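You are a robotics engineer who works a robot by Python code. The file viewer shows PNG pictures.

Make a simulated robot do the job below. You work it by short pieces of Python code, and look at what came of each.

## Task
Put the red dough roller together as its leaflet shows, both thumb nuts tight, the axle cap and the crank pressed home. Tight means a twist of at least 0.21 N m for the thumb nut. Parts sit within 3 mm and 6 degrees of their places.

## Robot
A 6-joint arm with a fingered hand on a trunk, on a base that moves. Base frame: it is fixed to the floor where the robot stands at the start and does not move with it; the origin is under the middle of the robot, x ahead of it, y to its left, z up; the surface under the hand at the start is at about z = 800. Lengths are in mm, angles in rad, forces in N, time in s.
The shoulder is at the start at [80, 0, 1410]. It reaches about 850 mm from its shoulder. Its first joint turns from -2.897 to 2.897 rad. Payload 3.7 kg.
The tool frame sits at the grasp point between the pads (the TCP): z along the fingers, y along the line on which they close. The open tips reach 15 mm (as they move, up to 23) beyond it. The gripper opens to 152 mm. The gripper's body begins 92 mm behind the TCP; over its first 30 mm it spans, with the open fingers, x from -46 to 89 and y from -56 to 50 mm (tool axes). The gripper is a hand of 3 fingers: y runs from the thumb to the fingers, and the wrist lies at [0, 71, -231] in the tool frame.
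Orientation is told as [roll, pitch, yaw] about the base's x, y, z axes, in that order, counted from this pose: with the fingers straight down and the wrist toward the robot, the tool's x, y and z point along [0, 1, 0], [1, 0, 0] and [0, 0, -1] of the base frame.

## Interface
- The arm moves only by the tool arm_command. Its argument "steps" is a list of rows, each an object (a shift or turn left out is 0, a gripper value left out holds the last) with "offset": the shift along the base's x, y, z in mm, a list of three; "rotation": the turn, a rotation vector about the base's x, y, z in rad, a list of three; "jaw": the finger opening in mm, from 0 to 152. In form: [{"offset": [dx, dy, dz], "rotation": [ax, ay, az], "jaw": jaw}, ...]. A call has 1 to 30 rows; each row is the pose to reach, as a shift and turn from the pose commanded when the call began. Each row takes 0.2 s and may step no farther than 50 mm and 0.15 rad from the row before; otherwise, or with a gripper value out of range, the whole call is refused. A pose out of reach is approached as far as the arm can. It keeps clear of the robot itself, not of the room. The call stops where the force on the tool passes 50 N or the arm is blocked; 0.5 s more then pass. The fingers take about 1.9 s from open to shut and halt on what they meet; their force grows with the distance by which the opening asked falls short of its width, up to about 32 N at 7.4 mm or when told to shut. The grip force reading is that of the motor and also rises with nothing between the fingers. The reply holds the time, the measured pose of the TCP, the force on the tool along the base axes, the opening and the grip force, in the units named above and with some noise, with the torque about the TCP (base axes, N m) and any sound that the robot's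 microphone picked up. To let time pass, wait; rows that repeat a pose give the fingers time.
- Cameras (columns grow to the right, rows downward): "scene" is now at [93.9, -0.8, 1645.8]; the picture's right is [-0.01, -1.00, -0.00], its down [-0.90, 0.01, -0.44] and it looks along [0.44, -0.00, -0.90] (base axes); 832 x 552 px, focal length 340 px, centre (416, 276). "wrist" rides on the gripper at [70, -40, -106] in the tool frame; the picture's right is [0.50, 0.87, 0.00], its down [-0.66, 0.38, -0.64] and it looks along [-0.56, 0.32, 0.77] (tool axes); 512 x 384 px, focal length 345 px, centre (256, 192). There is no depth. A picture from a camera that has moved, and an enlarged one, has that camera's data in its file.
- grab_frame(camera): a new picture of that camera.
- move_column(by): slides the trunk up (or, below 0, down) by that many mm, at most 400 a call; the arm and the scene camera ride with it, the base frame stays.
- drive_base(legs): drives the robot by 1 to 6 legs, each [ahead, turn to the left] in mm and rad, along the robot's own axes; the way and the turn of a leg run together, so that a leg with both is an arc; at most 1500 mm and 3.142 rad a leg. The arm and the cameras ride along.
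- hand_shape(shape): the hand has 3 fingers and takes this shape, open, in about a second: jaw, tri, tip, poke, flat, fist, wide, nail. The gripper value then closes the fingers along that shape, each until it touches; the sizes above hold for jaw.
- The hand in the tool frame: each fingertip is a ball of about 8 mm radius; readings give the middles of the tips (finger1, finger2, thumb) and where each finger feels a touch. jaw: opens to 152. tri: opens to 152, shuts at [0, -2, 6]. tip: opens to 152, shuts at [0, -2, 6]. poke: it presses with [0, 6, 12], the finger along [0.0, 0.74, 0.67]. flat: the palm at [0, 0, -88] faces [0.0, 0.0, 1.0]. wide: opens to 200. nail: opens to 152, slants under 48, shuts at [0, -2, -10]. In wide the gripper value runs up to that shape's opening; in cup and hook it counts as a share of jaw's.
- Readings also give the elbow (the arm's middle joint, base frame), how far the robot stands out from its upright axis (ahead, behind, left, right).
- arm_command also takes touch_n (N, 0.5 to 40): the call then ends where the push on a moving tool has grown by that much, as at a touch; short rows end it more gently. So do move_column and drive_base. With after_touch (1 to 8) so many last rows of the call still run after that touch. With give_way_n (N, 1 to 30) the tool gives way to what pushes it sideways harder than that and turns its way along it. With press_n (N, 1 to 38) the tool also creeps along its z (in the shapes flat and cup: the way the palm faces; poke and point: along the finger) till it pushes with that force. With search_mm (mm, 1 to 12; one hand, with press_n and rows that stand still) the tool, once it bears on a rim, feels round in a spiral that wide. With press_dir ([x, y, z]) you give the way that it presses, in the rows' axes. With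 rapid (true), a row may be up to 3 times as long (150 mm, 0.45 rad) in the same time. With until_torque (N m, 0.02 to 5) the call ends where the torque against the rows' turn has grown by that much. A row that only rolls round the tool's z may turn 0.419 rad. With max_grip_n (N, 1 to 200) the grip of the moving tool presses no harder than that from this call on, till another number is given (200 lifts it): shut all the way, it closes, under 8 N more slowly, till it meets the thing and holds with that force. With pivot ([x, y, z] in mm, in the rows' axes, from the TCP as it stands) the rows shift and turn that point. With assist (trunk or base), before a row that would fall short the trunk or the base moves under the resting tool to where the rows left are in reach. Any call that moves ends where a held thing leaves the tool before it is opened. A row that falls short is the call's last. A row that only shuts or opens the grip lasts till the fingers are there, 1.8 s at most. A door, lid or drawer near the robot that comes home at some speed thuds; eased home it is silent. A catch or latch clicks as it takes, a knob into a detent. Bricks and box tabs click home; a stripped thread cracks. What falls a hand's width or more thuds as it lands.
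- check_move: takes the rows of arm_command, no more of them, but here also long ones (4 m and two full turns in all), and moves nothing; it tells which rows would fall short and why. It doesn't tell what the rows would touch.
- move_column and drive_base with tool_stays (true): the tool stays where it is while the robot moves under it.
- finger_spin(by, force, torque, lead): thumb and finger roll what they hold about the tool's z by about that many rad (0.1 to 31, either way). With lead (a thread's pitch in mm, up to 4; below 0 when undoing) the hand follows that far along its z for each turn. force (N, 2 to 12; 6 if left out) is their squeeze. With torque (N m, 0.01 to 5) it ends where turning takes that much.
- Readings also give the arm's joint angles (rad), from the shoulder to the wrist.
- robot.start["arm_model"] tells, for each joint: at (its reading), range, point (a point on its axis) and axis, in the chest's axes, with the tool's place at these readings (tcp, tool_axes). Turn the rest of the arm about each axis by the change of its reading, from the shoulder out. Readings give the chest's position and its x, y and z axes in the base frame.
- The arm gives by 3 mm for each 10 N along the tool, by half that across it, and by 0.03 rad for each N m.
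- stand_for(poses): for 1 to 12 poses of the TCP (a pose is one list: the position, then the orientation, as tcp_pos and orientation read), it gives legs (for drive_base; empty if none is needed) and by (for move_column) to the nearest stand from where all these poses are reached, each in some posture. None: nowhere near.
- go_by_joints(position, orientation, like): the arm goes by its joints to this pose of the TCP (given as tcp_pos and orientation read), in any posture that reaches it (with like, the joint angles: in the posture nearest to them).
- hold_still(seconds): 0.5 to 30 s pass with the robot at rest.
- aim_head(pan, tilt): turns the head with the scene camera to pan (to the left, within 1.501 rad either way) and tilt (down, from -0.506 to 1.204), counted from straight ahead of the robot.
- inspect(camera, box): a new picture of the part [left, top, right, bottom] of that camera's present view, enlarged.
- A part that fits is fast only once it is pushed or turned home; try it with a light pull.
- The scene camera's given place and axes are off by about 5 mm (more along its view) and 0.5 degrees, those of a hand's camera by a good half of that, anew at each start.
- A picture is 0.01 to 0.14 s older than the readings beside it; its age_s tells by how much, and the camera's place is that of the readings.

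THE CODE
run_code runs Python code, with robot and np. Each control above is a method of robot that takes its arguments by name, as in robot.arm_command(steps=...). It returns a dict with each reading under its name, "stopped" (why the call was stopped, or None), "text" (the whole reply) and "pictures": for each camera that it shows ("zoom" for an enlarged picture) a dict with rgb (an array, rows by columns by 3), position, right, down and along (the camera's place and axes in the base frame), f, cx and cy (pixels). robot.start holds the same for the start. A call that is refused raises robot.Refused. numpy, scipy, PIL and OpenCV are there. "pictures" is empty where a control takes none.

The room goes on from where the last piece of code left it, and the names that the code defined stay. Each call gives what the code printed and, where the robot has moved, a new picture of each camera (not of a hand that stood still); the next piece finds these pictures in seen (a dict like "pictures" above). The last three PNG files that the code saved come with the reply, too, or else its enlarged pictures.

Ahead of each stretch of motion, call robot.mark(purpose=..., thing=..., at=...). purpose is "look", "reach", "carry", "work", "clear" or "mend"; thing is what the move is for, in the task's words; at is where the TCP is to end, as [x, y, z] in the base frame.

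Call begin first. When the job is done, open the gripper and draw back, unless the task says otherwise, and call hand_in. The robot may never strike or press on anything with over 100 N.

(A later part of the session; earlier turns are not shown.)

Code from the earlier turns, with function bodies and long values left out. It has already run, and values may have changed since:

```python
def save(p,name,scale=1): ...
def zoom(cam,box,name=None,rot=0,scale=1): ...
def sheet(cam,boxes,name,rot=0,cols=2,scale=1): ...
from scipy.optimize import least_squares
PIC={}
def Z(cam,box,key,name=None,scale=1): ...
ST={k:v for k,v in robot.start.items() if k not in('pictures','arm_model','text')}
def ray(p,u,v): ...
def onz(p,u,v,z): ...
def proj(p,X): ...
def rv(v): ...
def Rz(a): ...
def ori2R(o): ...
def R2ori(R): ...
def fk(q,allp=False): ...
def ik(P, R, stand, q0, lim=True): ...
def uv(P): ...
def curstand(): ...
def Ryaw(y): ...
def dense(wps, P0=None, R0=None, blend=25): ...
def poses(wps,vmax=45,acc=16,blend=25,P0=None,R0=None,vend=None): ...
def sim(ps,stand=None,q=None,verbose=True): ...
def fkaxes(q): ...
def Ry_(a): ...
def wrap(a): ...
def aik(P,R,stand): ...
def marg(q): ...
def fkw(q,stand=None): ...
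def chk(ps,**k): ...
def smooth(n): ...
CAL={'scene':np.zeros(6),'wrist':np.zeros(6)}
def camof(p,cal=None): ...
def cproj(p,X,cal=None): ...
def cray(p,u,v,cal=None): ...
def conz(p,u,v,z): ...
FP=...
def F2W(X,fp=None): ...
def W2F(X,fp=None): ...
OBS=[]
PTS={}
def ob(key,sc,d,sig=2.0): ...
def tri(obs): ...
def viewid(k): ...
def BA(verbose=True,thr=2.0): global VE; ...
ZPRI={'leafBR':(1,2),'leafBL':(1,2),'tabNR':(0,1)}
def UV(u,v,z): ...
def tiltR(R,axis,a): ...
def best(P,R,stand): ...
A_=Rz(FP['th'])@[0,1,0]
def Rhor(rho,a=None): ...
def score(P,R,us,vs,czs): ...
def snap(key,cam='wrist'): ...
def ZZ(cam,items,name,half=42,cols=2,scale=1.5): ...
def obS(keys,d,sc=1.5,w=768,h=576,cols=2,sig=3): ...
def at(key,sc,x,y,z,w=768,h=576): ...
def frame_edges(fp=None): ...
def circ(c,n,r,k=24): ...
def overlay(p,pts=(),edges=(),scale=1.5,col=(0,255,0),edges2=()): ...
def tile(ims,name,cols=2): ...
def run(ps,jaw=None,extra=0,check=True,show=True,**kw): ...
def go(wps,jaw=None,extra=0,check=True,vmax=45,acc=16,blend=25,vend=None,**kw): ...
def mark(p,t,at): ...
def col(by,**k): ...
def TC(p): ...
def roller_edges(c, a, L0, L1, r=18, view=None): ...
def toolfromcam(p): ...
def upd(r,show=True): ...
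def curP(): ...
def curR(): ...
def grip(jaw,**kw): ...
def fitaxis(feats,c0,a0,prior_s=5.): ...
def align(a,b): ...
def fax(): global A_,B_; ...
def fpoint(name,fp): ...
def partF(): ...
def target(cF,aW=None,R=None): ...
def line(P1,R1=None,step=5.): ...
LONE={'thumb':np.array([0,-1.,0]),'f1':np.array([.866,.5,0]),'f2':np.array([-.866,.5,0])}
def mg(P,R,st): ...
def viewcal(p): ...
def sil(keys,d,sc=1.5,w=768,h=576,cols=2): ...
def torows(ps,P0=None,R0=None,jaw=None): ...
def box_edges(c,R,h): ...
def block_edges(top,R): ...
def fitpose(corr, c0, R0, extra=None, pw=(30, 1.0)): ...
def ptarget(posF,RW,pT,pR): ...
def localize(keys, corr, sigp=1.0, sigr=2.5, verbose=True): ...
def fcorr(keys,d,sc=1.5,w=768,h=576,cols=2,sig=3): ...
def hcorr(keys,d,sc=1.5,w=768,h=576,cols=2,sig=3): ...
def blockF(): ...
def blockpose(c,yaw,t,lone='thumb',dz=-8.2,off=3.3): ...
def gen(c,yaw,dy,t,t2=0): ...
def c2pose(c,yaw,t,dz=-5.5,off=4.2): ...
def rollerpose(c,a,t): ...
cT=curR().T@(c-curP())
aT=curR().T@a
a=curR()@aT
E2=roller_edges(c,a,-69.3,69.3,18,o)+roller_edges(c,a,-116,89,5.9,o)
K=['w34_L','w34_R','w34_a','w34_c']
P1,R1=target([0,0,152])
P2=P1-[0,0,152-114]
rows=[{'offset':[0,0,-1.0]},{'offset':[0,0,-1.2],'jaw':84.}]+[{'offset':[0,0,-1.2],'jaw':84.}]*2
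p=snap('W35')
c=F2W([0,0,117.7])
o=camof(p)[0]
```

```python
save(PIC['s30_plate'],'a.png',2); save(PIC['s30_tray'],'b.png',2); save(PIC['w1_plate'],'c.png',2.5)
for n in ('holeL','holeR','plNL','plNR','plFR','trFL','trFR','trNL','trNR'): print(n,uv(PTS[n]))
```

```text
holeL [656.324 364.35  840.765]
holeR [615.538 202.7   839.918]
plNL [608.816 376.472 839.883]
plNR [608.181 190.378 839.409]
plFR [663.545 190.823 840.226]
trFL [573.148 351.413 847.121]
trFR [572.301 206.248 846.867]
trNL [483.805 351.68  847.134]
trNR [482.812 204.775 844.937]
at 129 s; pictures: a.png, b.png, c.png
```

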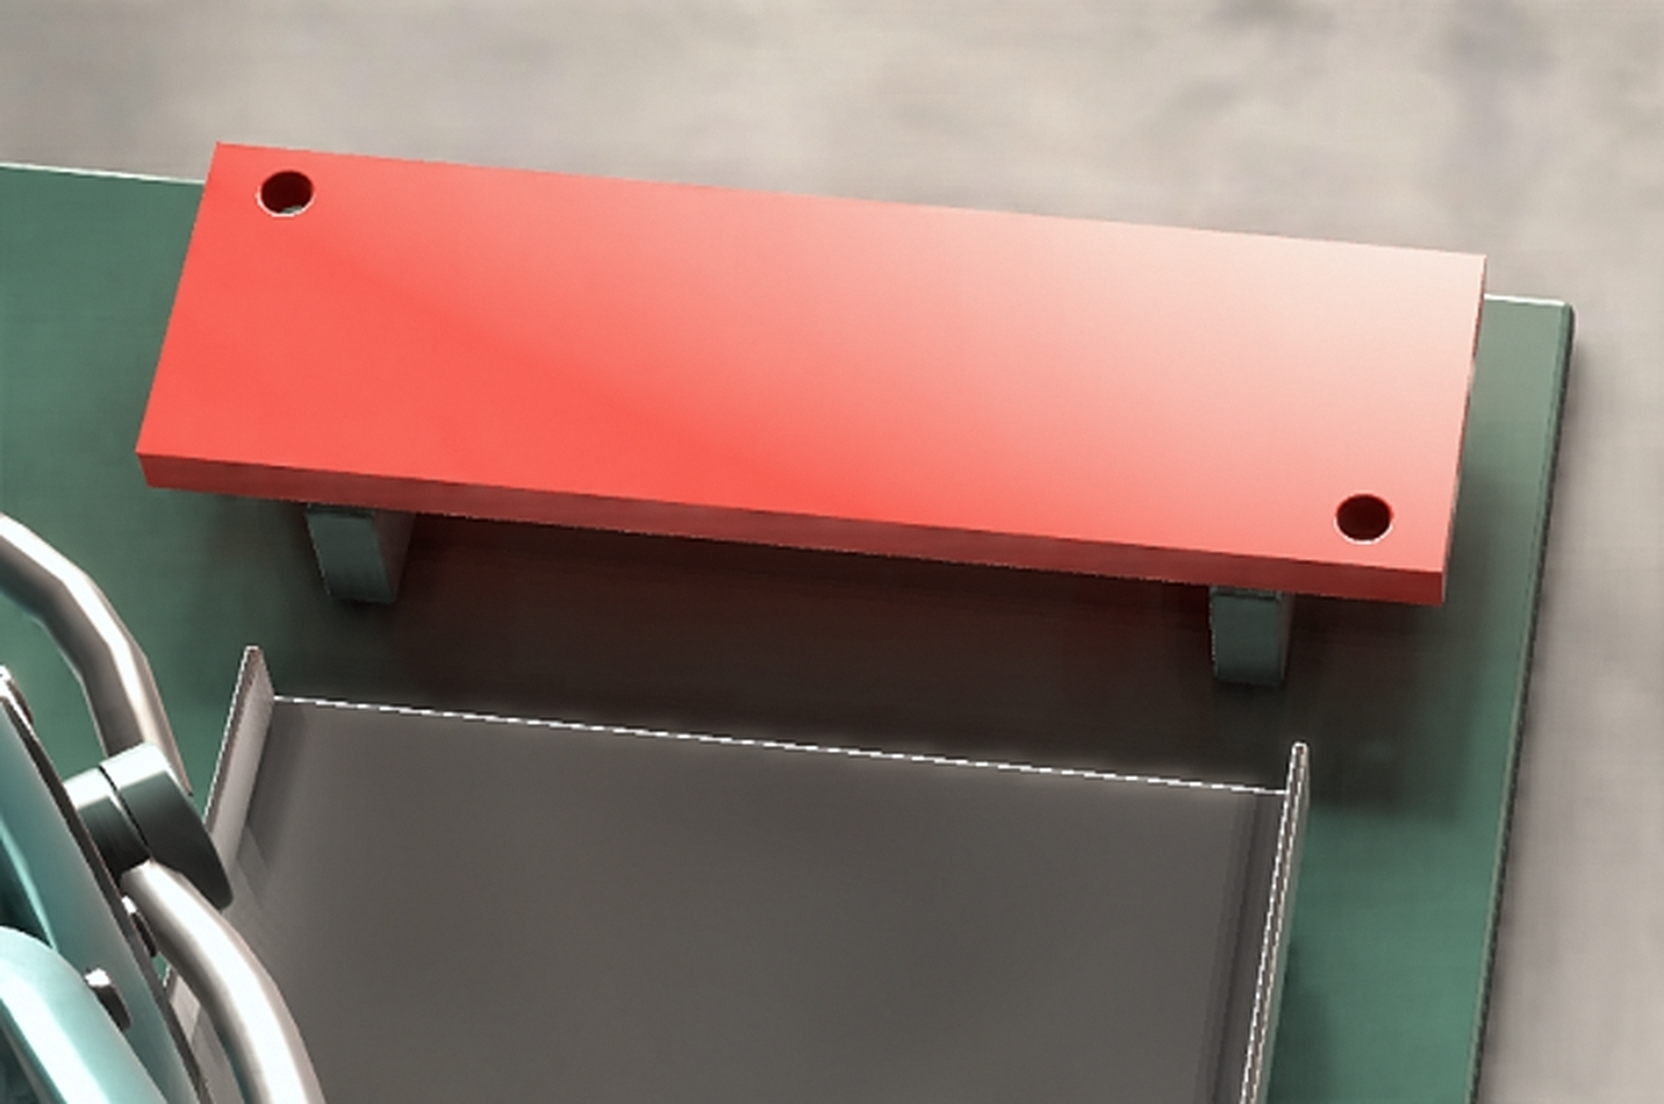

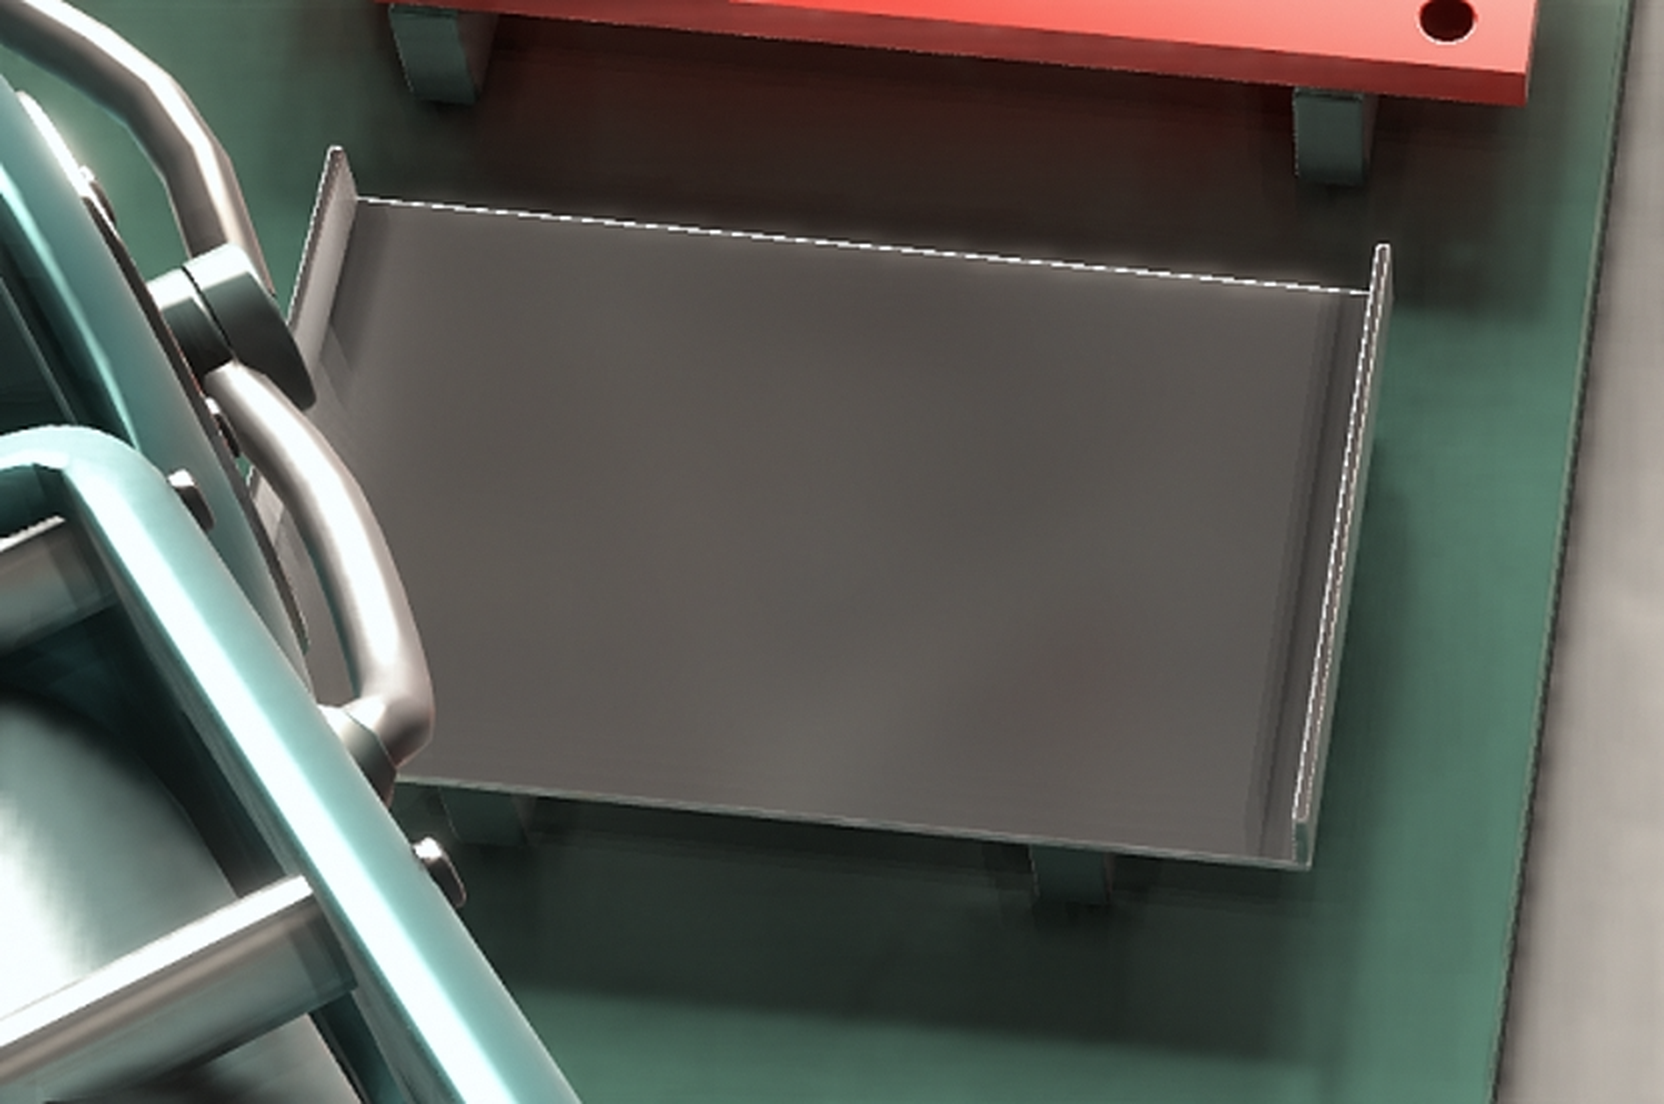

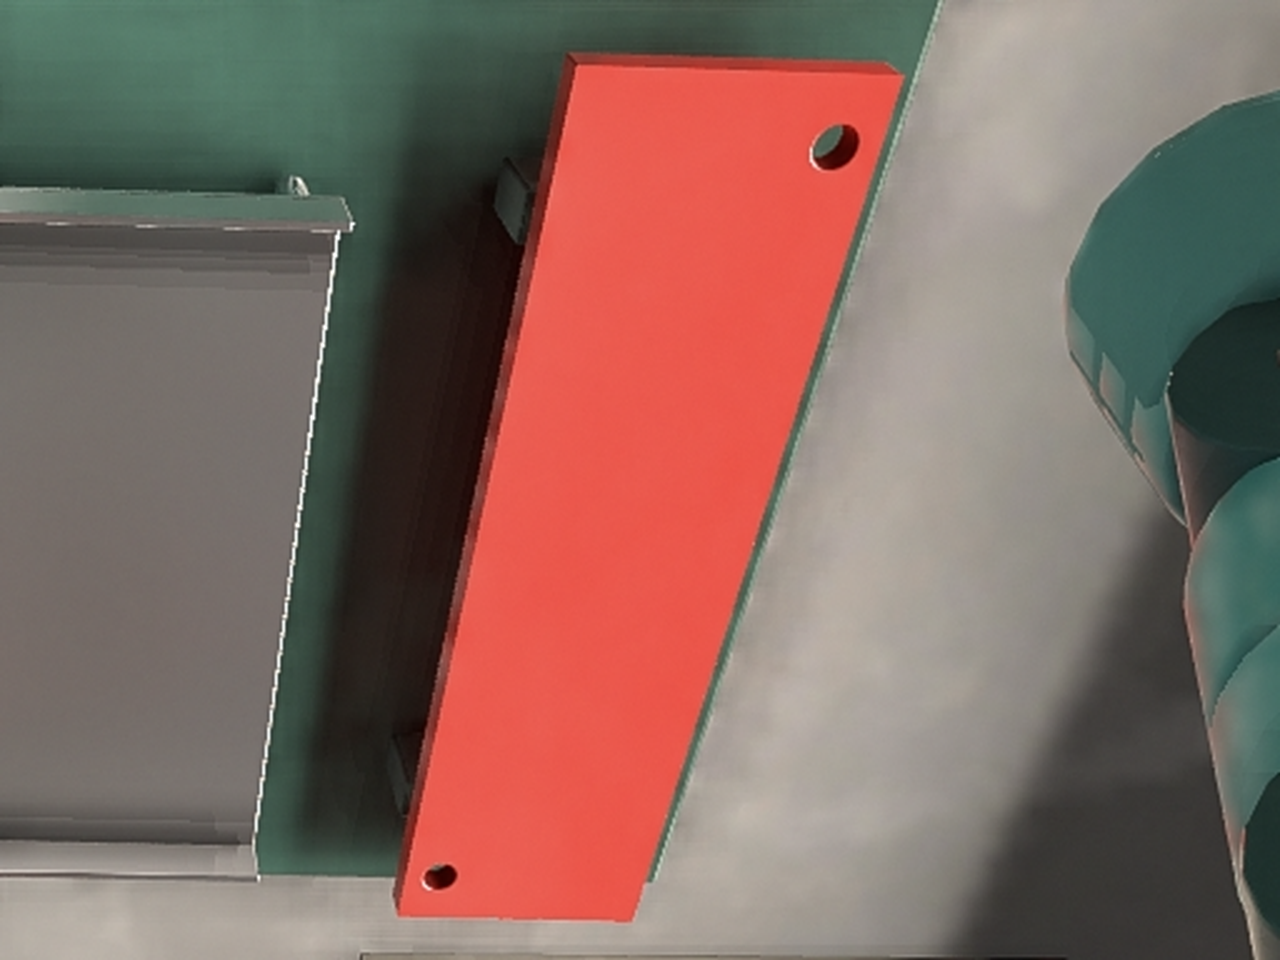

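```python
cP=(PTS['holeL']+PTS['holeR'])/2; cP[2]=840.0
d=PTS['holeL']-PTS['holeR']; yP=np.arctan2(d[1],d[0])-np.arctan2(81.2,19.9); print(uv(cP),yP,np.linalg.norm(d[:2])/2,np.hypot(81.2,19.9))
e=PTS['plNL']-PTS['plNR']; print(np.arctan2(e[1],e[0])-np.pi/2)
yP=-0.296
def platepose(c,y):
    R=Ryaw(y-np.radians(120)); return c+[0,0,-4.5]-R@(LONE['f2']*11.6+[0,0,6]),R
Pg,Rg=platepose(cP,yP); st=curstand()
print([mg(Pg,Rg,st[:3]+(cz,)) for cz in (1340,1360,1380)])
dz=100; Ph=Pg+[0,0,48+dz]
P0=curP();R0=curR()
wps=[(P0+[0,0,85],R0),(UV(540,130,1010),Ryaw(np.radians(-143))),(UV(620,270,1000),Rg),(Ph,Rg)]
ps=poses(wps,vmax=45,acc=13,vend=9,blend=20); print(len(ps),[mg(P,R,st)[0] for P,R in ps])
print([round(min(608+(uv(P+R@np.array(t))[2]-808)*0.39-uv(P+R@np.array(t))[0] if uv(P+R@np.array(t))[1]<160 else 999 for t in ([48,28,6],[0,-55,6],[60,35,-48],[0,-70,-48],[85,-45,-106]))) for P,R in ps])
```

```text
[635.931 283.525 840.   ] -0.2988495538878999 83.32895913698528 83.60293057064447
-0.29544247649293265
[(0.79, 1.01, 2.2), (0.86, 0.92, 2.1), (0.78, 0.81, 2.1)]
14 [0.32, 0.25, 0.15, 0.15, 0.19, 0.23, 0.27, 0.33, 0.4, 0.48, 0.54, 0.61, 0.67, 0.7]
[123, 133, 147, 138, 126, 113, 101, 85, 89, 80, 999, 999, 999, 999]
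at 129 s; pictures: none, as the robot has not moved
```

```python
mark('reach','top plate',Pg)
run(ps,jaw=(4,96))
col(-dz)
def plate_edges(c,R):
    return box_edges(c-R[:,2]*3.5,R,[27.6,93,3.5])+circ(c+R@[19.9,81.1,0],R[:,2],3.8)+circ(c+R@[-19.9,-81.1,0],R[:,2],3.8)
p=snap('W36'); overlay(p,[],plate_edges(cP,Rz(yP)),2.5).save('a.png')
p=Z('scene',[455,240,600,345],'s36'); overlay(p,[],[],1.5).save('b.png')
```

```text
t 131.9 stop: None | P [700.5  84.8 988.4] ori [-0.003  0.002 -2.397] F [-0.6, 1.2, -0.2] T [0.0, -0.02, 0.03] w 95.4 gf 0.1
    {"joints allow a turn about the tool's z of": [0.524, -0.873]}
t 133.6 stop: None | P [698.6  84.1 889.7] ori [-0.002  0.004 -2.397] F [-0.4, -0.3, 0.0] T [0.01, 0.02, -0.03] w 95.4 gf 0.0
at 134 s; pictures: scene, wrist, a.png, b.png
```

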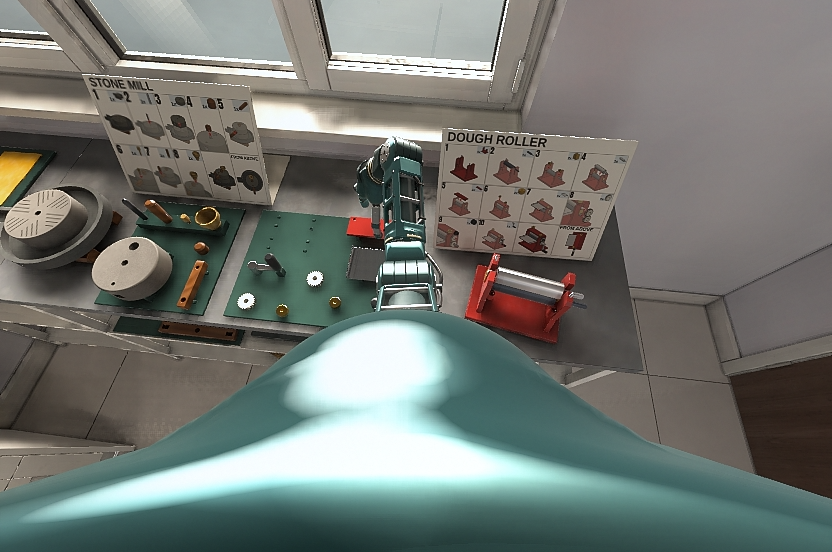

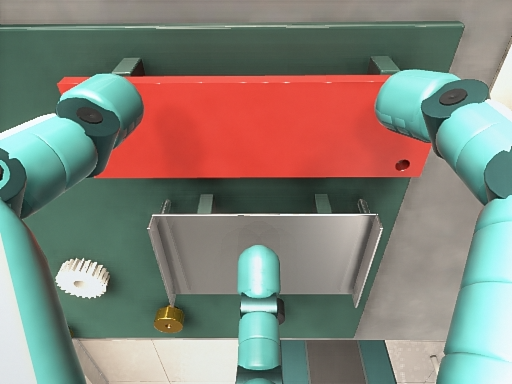

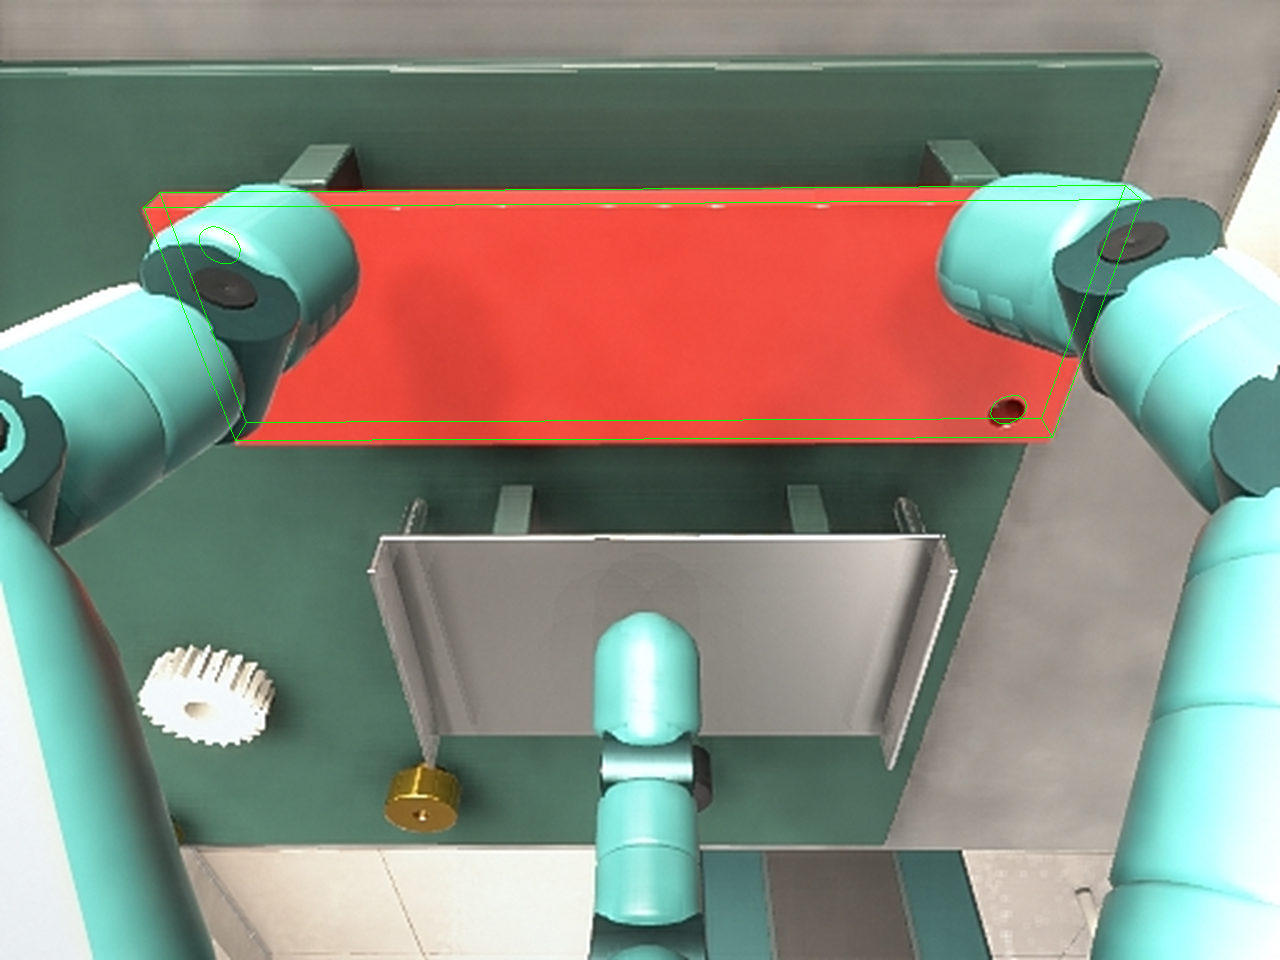

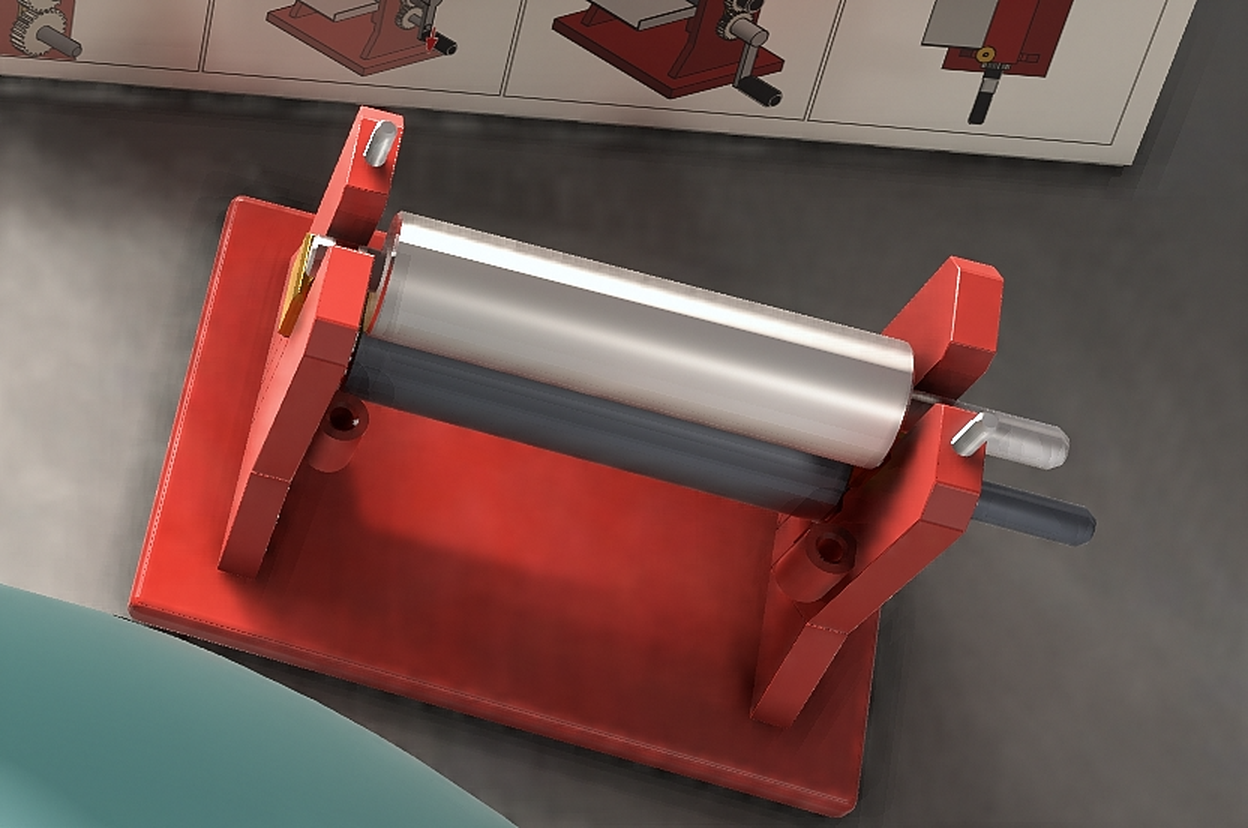

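```python
ZZ('wrist',{'w36_tL':(170,222),'w36_tR':(362,222),'w36_nL':(172,300),'w36_nR':(350,295)},'a.png')
ZZ('wrist',{'w36_pL':(85,95),'w36_pR':(410,160),'w36_pN':(110,165),'w36_pF':(255,85)},'b.png')
```

```text
at 134 s; pictures: a.png, b.png
```

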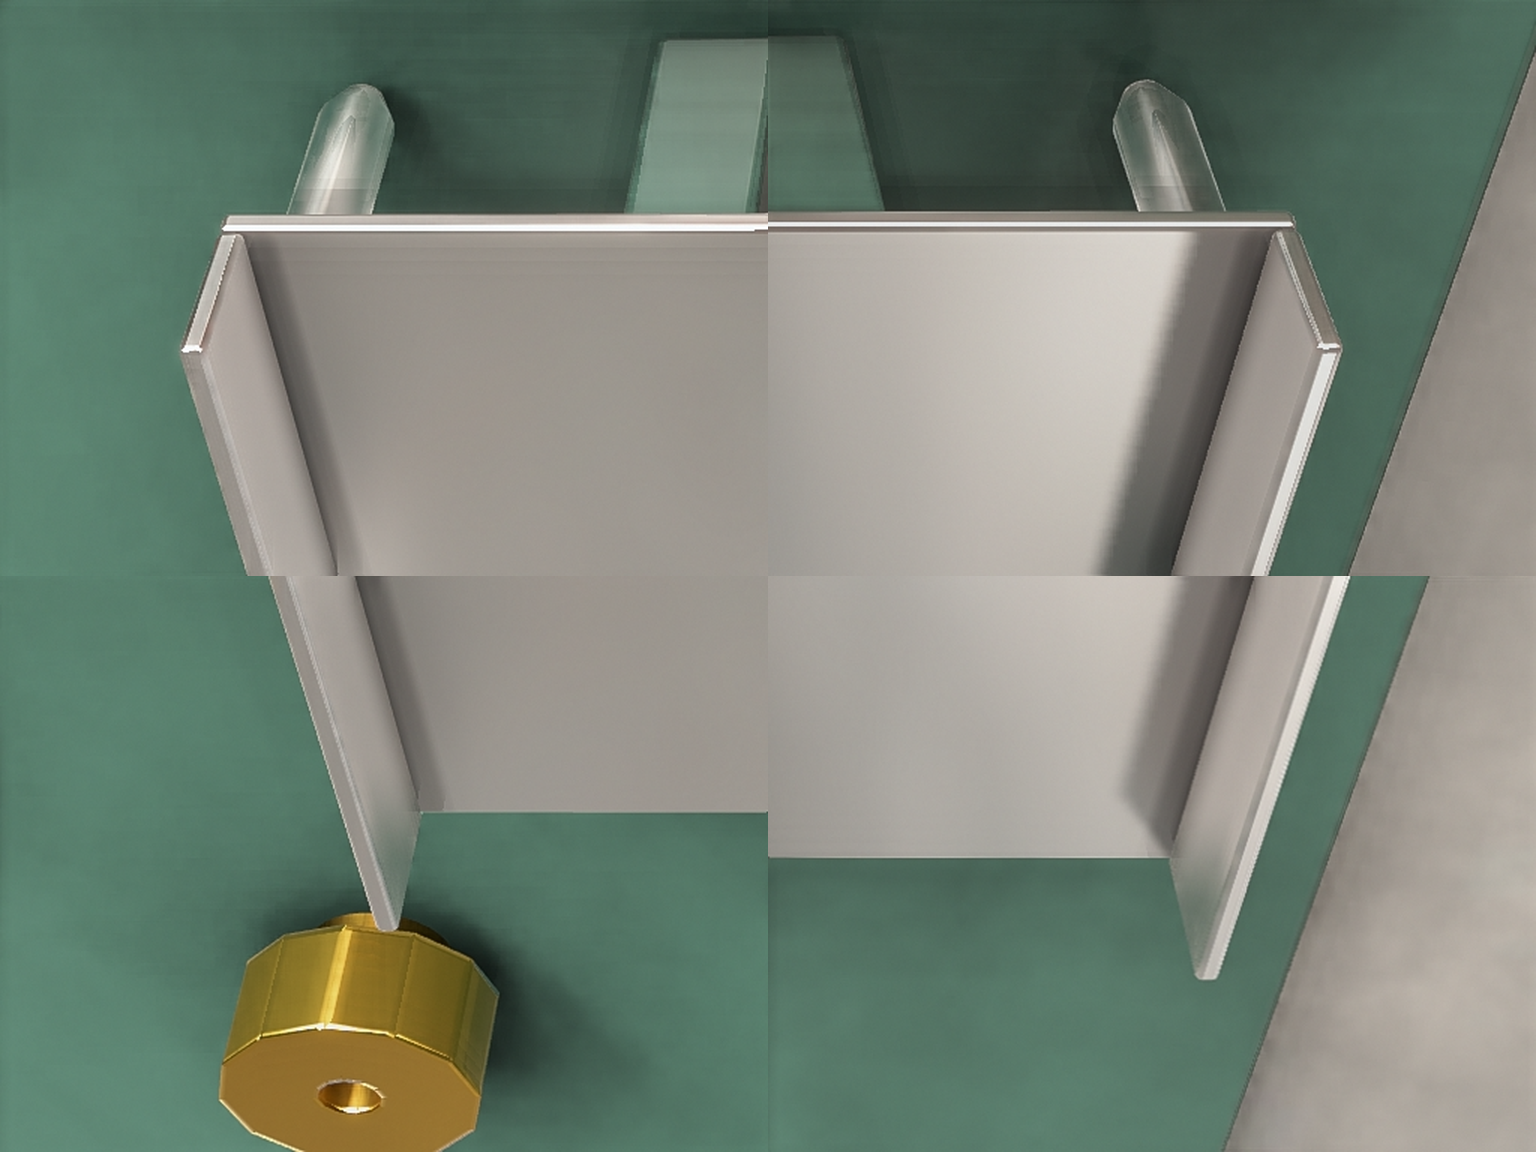

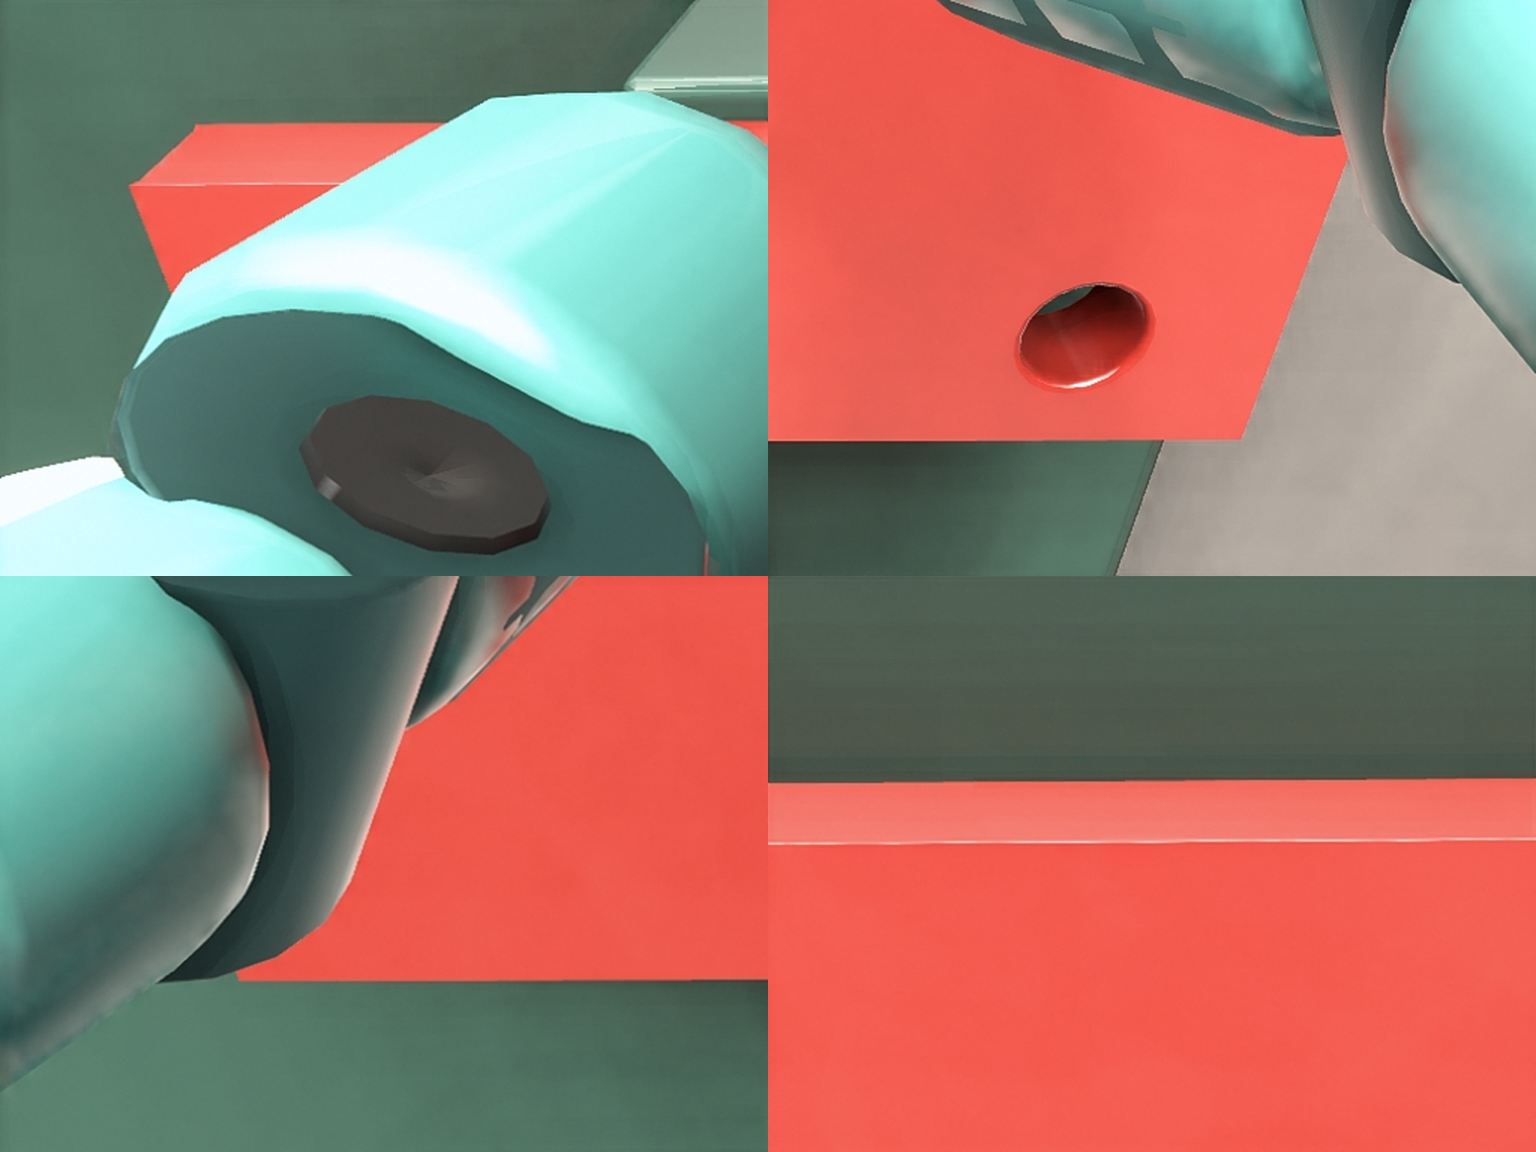

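```python
def BA(verbose=True,thr=2.2):
    names=sorted({o[1] for o in OBS if not o[1].startswith('F.')}); fk_=list(FP)
    views=sorted({viewid(o[0]) for o in OBS}); vi={v:i for i,v in enumerate(views)}
    x0=np.r_[CAL['scene'],CAL['wrist'],[FP[k] for k in fk_],np.concatenate([tri([o for o in OBS if o[1]==n]) for n in names]),np.zeros(6*len(views))]
    n0=12+len(fk_); n1=n0+3*len(names); fp0=np.array([FP[k] for k in fk_]); SV=np.array([[.8,.8,.8,1.,1.,1.] if v[0]=='wrist' else [.6,.6,.6,.6,.6,.6] for v in views])
    by={}
    for o in OBS: by.setdefault(o[0],[]).append(o)
    def f(x,det=False):
        fp=dict(zip(fk_,x[12:n0])); P=dict(zip(names,x[n0:n1].reshape(-1,3))); E=x[n1:].reshape(-1,6); res=[];out=[]
        Rf=Rz(fp['th']); of=np.array([fp['x'],fp['y'],fp['z']])
        for k,os_ in by.items():
            p=PIC[k]; cal={p['cam']:(x[:6] if p['cam']=='scene' else x[6:12])+E[vi[viewid(k)]]}
            X=np.array([Rf@fpoint(o[1],fp)+of if o[1].startswith('F.') else P[o[1]] for o in os_])
            e=(cproj(p,X,cal)-np.array([o[2:4] for o in os_]))/np.array([o[4] for o in os_])[:,None]; res.append(e.ravel())
            if det: out+=[(k,o[1],ee) for o,ee in zip(os_,e)]
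        if det: return out
        res+=[x[:6]/[3,3,6,6,6,6],x[6:12]/[1.6,1.6,3,4,4,4],(E/SV).ravel(),(x[12:n0]-fp0)/100,[(fp['hb']-12)/0.5],[(P[n][2]-fp['z']-z)/s for n,(z,s) in ZPRI.items() if n in P]]
        return np.concatenate(res)
    s=least_squares(f,x0,x_scale='jac',loss='soft_l1',f_scale=2,max_nfev=15)
    x=s.x; CAL['scene']=x[:6];CAL['wrist']=x[6:12]; FP.update(dict(zip(fk_,map(float,x[12:n0])))); PTS.update(dict(zip(names,x[n0:n1].reshape(-1,3))))
    sd=np.sqrt(np.diag(np.linalg.pinv(s.jac.T@s.jac)))
    VE.clear(); VE.update(zip(views,x[n1:].reshape(-1,6))); fax()
    if verbose:
        print('cal',CAL,'sd',sd[:12]); print({k:(round(FP[k],3 if k=='th' else 1),round(float(e),3 if k=='th' else 1)) for k,e in zip(fk_,sd[12:n0])})
        d=f(x,True); print('rms',np.sqrt(np.mean([e[2]**2 for e in d])),[(a,b,c.round(1)) for a,b,c in d if np.abs(c).max()>thr])
obS(['w36_tL','w36_tR','w36_nL','w36_nR'],[('trFL',(192,350)),('trFR',(1329,349)),('trNL',(387,928)),('trNR',(1207,977)),('nut2',(351,1096)),('trbFL',(224,229)),('trbFR',(1295,224)),('trbNR',(1171,858)),('trbNL',(421,812))])
obS(['w36_pL','w36_pR','w36_pN','w36_pF'],[('plFL',(130,185)),('plFLb',(196,125)),('holeR',(1085,336)),('plNR',(1242,439)),('plNL',(239,981))])
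ob('s30_plate',2,{'plFL':(217,144),'plFR':(1486,256),'plNR':(1443,572),'plNL':(136,453),'holeL':(286,192),'holeR':(1364,518),'plNLb':(147,486),'plNRb':(1442,605),'matFR':(1571,304)},2.5)
ob('s30_tray',2,{'trFL':(335,149),'trFR':(1383,247),'trNR':(1301,822),'trbNR':(1296,861)},2.5)
ob('w1_plate',2.5,{'plFL':(904,75),'plFLb':(890,62),'plNL':(579,66),'plNLb':(570,54),'holeL':(834,147),'holeR':(439,877),'plNR':(399,915),'plFR':(634,921)},2.5)
ob('s30_frame',2,{'F.L.top.o.n':(422,339),'F.L.top.i.n':(482,351),'F.L.tops.i.n':(501,252),'F.L.tops.o.n':(442,241),'F.L.foot.o.n':(269,722),'F.L.foot.i.n':(321,734),'F.R.sock':(1136,671),'F.L.stud':(519,75),'F.R.stud':(1380,474),'F.R.tops.i.f':(1314,372),'F.R.tops.o.f':(1377,386),'F.R.top.i.n':(1299,563),'F.R.top.o.n':(1365,578),'F.R.foot.i.n':(1008,923),'F.R.foot.o.n':(1061,937),'leafBR':(1509,186)},2.5)
obS(['w27_b','w27_f'],[('F.R.top.o.f',(817,142)),('F.R.tops.o.f',(1125,287)),('F.R.tops.i.f',(1056,414)),('F.R.chs.o.f',(1163,265)),('F.R.chs.o.n',(1323,341)),('F.R.tops.o.n',(1361,396))])
ob('W27',2.5,{'F.L.sock':(477,597),'F.L.top.o.n':(445,770),'F.R.knee.o.f':(465,33),'nut2':(425,856),'gear2':(325,880),'nut1':(443,928)},2.5)
obS(['w21_b','w21_f'],[('F.L.top.o.f',(1362,62)),('F.L.top.i.f',(1516,160)),('F.L.stud',(1364,382)),('F.L.tops.o.f',(1154,365)),('F.L.tops.i.f',(1305,451)),('F.L.slot.o.f',(1077,88)),('F.L.top.i.n',(204,526)),('F.L.top.o.n',(61,455))])
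obS(['w33_L','w33_R'],[('F.L.ch.o.f',(215,18)),('F.L.top.o.f',(208,185)),('F.L.top.i.f',(397,184)),('F.L.tops.i.f',(493,499)),('F.L.stud',(256,482)),('F.R.ch.i.f',(1181,57)),('F.R.top.i.f',(1198,226)),('F.R.top.o.f',(1376,220)),('F.R.tops.i.f',(1112,537)),('F.R.tops.o.f',(1275,533))])
OBS[:]=[o for o in OBS if o[1] not in('trbFL','trbFR','trbNL','plNRb') and not(o[0]=='s1_frame' and o[1]=='F.L.top.i.n')]
import time; t=time.time(); BA(); print(time.time()-t)
for n in sorted(PTS):
    if n[:2] in('pl','tr','ho','ma','nu','ge','ca','hu'): print(n,uv(PTS[n]).round(1))
print({k[1:]:v.round(1) for k,v in VE.items()})
```

```text
cal {'scene': array([ 3.133, -0.063,  1.302, -4.624, -5.063, -5.222]), 'wrist': array([-0.705, -1.599, -2.11 , -4.863, -4.027,  0.798])} sd [1.195 1.307 1.923 1.244 1.236 1.26  0.542 1.292 1.568 1.048 1.251 1.083]
{'x': (432.2, 0.5), 'y': (-201.1, 0.5), 'z': (809.1, 2.1), 'th': (-0.478, 0.001), 'yi': (75.1, 0.1), 't': (11.6, 0.1), 'hb': (12.2, 0.5), 'H': (144.5, 0.6), 's': (6.5, 0.1), 'zs': (73.4, 0.6), 'wp': (39.7, 0.1), 'c1': (7.8, 0.1), 'c1z': (7.9, 0.2), 'c2': (3.0, 0.1), 'wf': (55.6, 0.2), 'zk': (54.3, 0.5), 'xs': (19.9, 0.1), 'ys': (81.0, 0.2), 'zst': (161.3, 0.6), 'xk': (-31.8, 0.2), 'yk': (68.3, 0.2), 'zsk': (90.3, 0.6), 'c2z': (5.7, 0.2)}
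rms 0.516235977550411 [('W27', 'F.R.knee.o.f', array([-1.1, -2.7]))]
14.367025375366211
cap [429.9 271.2 828.5]
gear1 [401.5 587.8 823.3]
gear2 [479.5 434.9 822.9]
holeL [656.  364.  840.9]
holeR [615.6 202.  840.3]
hub [486.9 589.1 849.9]
matFR [680.1 178.6 810.4]
matNL [363.4 638.7 810.7]
nut1 [385.5 492.1 827.9]
nut2 [419.4 369.7 828. ]
plFL [664.2 375.9 840.3]
plFLb [664.3 375.8 832.7]
plFR [663.6 189.9 840.3]
plNL [608.4 376.1 840.5]
plNLb [608.7 376.1 832.5]
plNR [607.6 190.1 840.4]
trFL [572.8 350.9 847.1]
trFR [572.1 205.7 847.1]
trNL [483.5 351.1 847.2]
trNR [482.5 205.8 846.9]
trbNR [483.  206.8 835.5]
{(np.float64(94.0), np.float64(-1.0), np.float64(1646.0)): array([-0.1, -0.1, -0.1,  0. , -0.2, -0.1]), (np.float64(173.0), np.float64(96.0), np.float64(1506.0)): array([-0. , -0. ,  0.1,  0. , -0.1,  0.1]), (np.float64(173.0), np.float64(97.0), np.float64(1491.0)): array([-0. , -0. ,  0.1,  0. , -0. , -0. ]), (np.float64(174.0), np.float64(96.0), np.float64(1696.0)): array([ 0.2,  0.1, -0. , -0.1,  0.2,  0.1]), (np.float64(401.0), np.float64(-356.0), np.float64(1092.0)): array([ 0.9,  0.8,  0.1, -1. , -0. , -0.3]), (np.float64(492.0), np.float64(-206.0), np.float64(1167.0)): array([ 0.2,  0.5,  0.1, -0.3,  0.1, -0.1]), (np.float64(514.0), np.float64(-242.0), np.float64(1109.0)): array([-0.5, -0.6, -0.3,  0.2, -0.1, -0.3]), (np.float64(519.0), np.float64(-243.0), np.float64(1106.0)): array([ 0.7,  0.7, -0.8, -0.5,  0.2,  0.2]), (np.float64(521.0), np.float64(-240.0), np.float64(994.0)): array([-0.5, -0.1,  0.2,  0.1, -0.2,  0.4]), (np.float64(534.0), np.float64(-114.0), np.float64(1096.0)): array([-0.3,  0.1, -0.2,  0.1,  0.2, -0. ]), (np.float64(623.0), np.float64(286.0), np.float64(1167.0)): array([-1.2, -0.1,  0.2,  0.1, -0.7,  0.2]), (np.float64(717.0), np.float64(276.0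), np.float64(1168.0)): array([ 0.7, -0.5,  0.4,  0.4,  0.3,  0.1]), (np.float64(718.0), np.float64(271.0), np.float64(1168.0)): array([-0.5, -0.1, -0.4,  0. , -0.5, -0.1]), (np.float64(775.0), np.float64(59.0), np.float64(996.0)): array([ 0.2, -0.7, -0.2,  0.3,  0.2, -0.1]), (np.float64(790.0), np.float64(322.0), np.float64(1007.0)): array([ 0.1, -0.2,  0.8,  0.3,  0.2, -0.2])}
at 134 s; pictures: none, as the robot has not moved
```

```python
def setpose(p):
    o,M=camof(p,viewcal(p)); ot,Mt=camof(TC(p)); R=M@Mt.T; ST['R']=R; ST['P']=o-R@ot
setpose(PIC['W36'])
cP=(PTS['plFL']+PTS['plFR']+PTS['plNL']+PTS['plNR'])/4; yP=-0.296
def plate_edges(c,R):
    return box_edges(c-R[:,2]*4,R,[28,93,4])+circ(c+R@[20,81,0],R[:,2],3.8)+circ(c+R@[-20,-81,0],R[:,2],3.8)
Rg=Ryaw(yP-np.radians(120)); Pg=cP+[0,0,-5]-Rg@(LONE['f2']*11.8+[0,0,6])
go([(Pg+[0,0,0.5],Rg)],vmax=16,acc=8,vend=4,extra=1)
print('err',uv(curP()-Pg))
pT0=Rg.T@(cP-Pg); pR0=Rg.T@Rz(yP)
p=snap('W37'); overlay(TC(p),[],plate_edges(pT0,pR0),2.5).save('a.png')
```

```text
t 135.1 stop: None | P [700.7  84.9 840.9] ori [ 0.001 -0.004 -2.388] F [0.4, 0.7, 0.4] T [0.0, -0.01, -0.02] w 95.4 gf 0.0
    {"joints allow a turn about the tool's z of": [0.698, -0.524]}
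err [-0.927  0.17  -0.508]
at 135 s; pictures: scene, wrist, a.png
```

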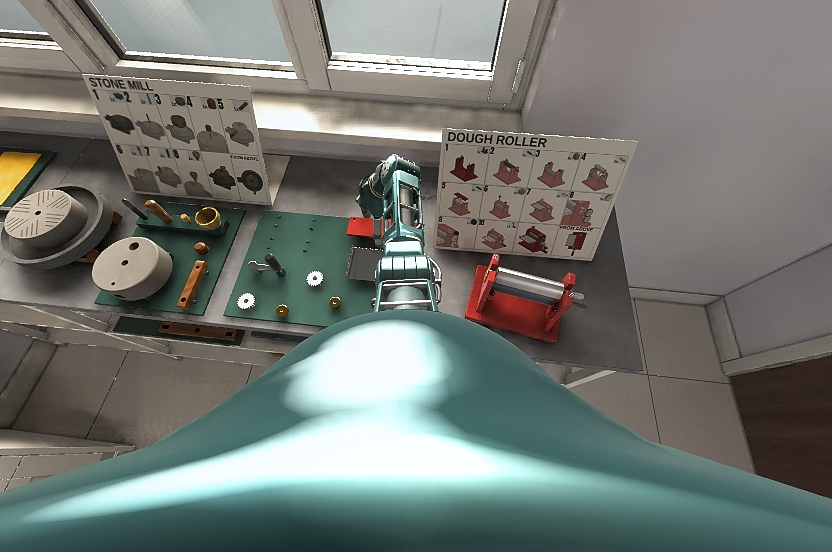

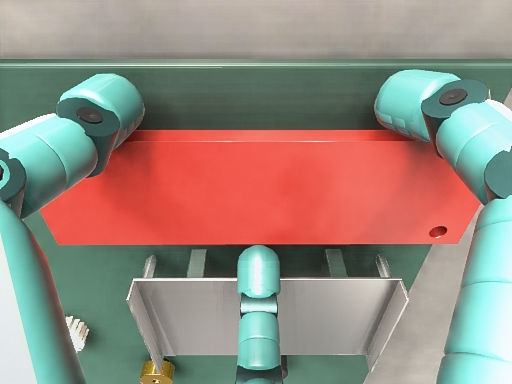

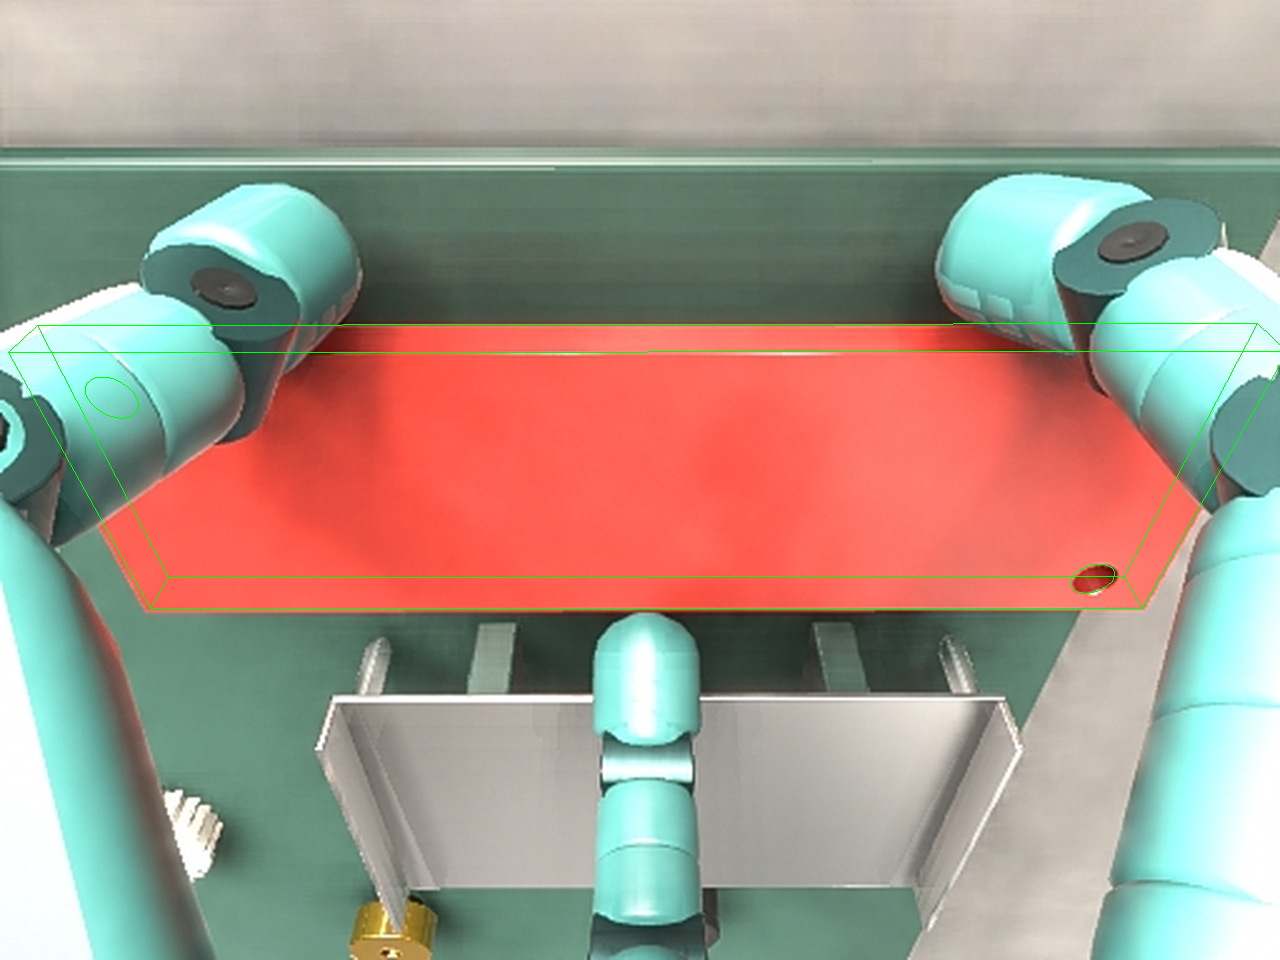

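```python
import inspect as _i
print(curP(), R2ori(curR()))
print(pT0,pR0)
print(ST.keys())
print(FP)
```

```text
[700.707  84.88  840.876] [ 0.001 -0.004 -2.388]
[-10.219   5.9     1.   ] [[ 0.866 -0.5    0.   ]
 [-0.5   -0.866  0.   ]
 [ 0.     0.    -1.   ]]
dict_keys(['stopped', 'time_s', 'tcp_pos', 'orientation', 'contact_force', 'wrist_torque', 'gripper_width', 'grip_force', 'shape', 'fingertips', 'joint angles', 'elbow', 'trunk travel left (down, up)', 'robot x, y, heading', 'stands out', 'chest position', 'chest axes', 'head pan, tilt', "joints allow a turn about the tool's z of", 'mean force', 'P', 'R', 'touch', 'stopped in row 17', 'stopped in row 8', 'stopped in row 10'])
{'x': 432.1894600750338, 'y': -201.07591561933955, 'z': 809.0731634069828, 'th': -0.47816036573187926, 'yi': 75.07692371679684, 't': 11.598753735810115, 'hb': 12.159367187656644, 'H': 144.5257923468023, 's': 6.4802322260515695, 'zs': 73.41990562788202, 'wp': 39.74819464958068, 'c1': 7.841278555019236, 'c1z': 7.925654627732086, 'c2': 3.0318371588578916, 'wf': 55.62807542400493, 'zk': 54.25620808323393, 'xs': 19.947391272936173, 'ys': 81.00400219943279, 'zst': 161.31258579814016, 'xk': -31.806763897921783, 'yk': 68.31091572398846, 'zsk': 90.29713259958018, 'c2z': 5.720069207670051}
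at 135 s; pictures: none, as the robot has not moved
```

```python
snap('p0'); snap('p0s','scene')
from PIL import Image
Image.fromarray(PIC['p0']['rgb']).resize((1024,768)).save('a.png')
Image.fromarray(PIC['p0s']['rgb']).resize((1248,828)).save('b.png')
print(ST['fingertips'], ST['chest position'], ST['trunk travel left (down, up)'])
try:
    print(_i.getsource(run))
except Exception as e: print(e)
print(_i.getdoc(run), _i.getdoc(poses))
import dis
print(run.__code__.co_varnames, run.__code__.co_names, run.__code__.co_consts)
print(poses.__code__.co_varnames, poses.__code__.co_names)
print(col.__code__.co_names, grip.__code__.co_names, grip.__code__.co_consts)
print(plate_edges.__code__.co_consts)
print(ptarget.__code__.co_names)
```

```text
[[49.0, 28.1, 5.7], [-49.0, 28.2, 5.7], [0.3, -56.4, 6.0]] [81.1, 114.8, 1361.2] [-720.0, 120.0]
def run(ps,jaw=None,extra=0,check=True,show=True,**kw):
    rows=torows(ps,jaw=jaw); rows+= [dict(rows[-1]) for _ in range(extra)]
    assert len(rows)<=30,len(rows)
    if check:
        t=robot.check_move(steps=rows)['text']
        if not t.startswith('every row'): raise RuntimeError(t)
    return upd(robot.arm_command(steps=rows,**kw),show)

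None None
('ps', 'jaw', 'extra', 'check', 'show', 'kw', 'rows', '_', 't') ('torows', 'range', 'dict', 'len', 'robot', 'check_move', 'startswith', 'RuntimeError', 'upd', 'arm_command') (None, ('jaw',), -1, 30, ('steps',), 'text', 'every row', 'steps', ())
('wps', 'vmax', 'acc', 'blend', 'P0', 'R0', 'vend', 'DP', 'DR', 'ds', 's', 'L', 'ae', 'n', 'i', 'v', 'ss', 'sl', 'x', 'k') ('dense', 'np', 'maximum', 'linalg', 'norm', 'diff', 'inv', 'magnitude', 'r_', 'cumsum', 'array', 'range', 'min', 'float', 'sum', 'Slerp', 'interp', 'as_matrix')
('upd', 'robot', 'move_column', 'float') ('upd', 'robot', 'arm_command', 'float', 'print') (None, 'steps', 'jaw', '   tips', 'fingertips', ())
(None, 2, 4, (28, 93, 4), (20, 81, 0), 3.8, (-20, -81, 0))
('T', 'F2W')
at 135 s; pictures: a.png, b.png
```

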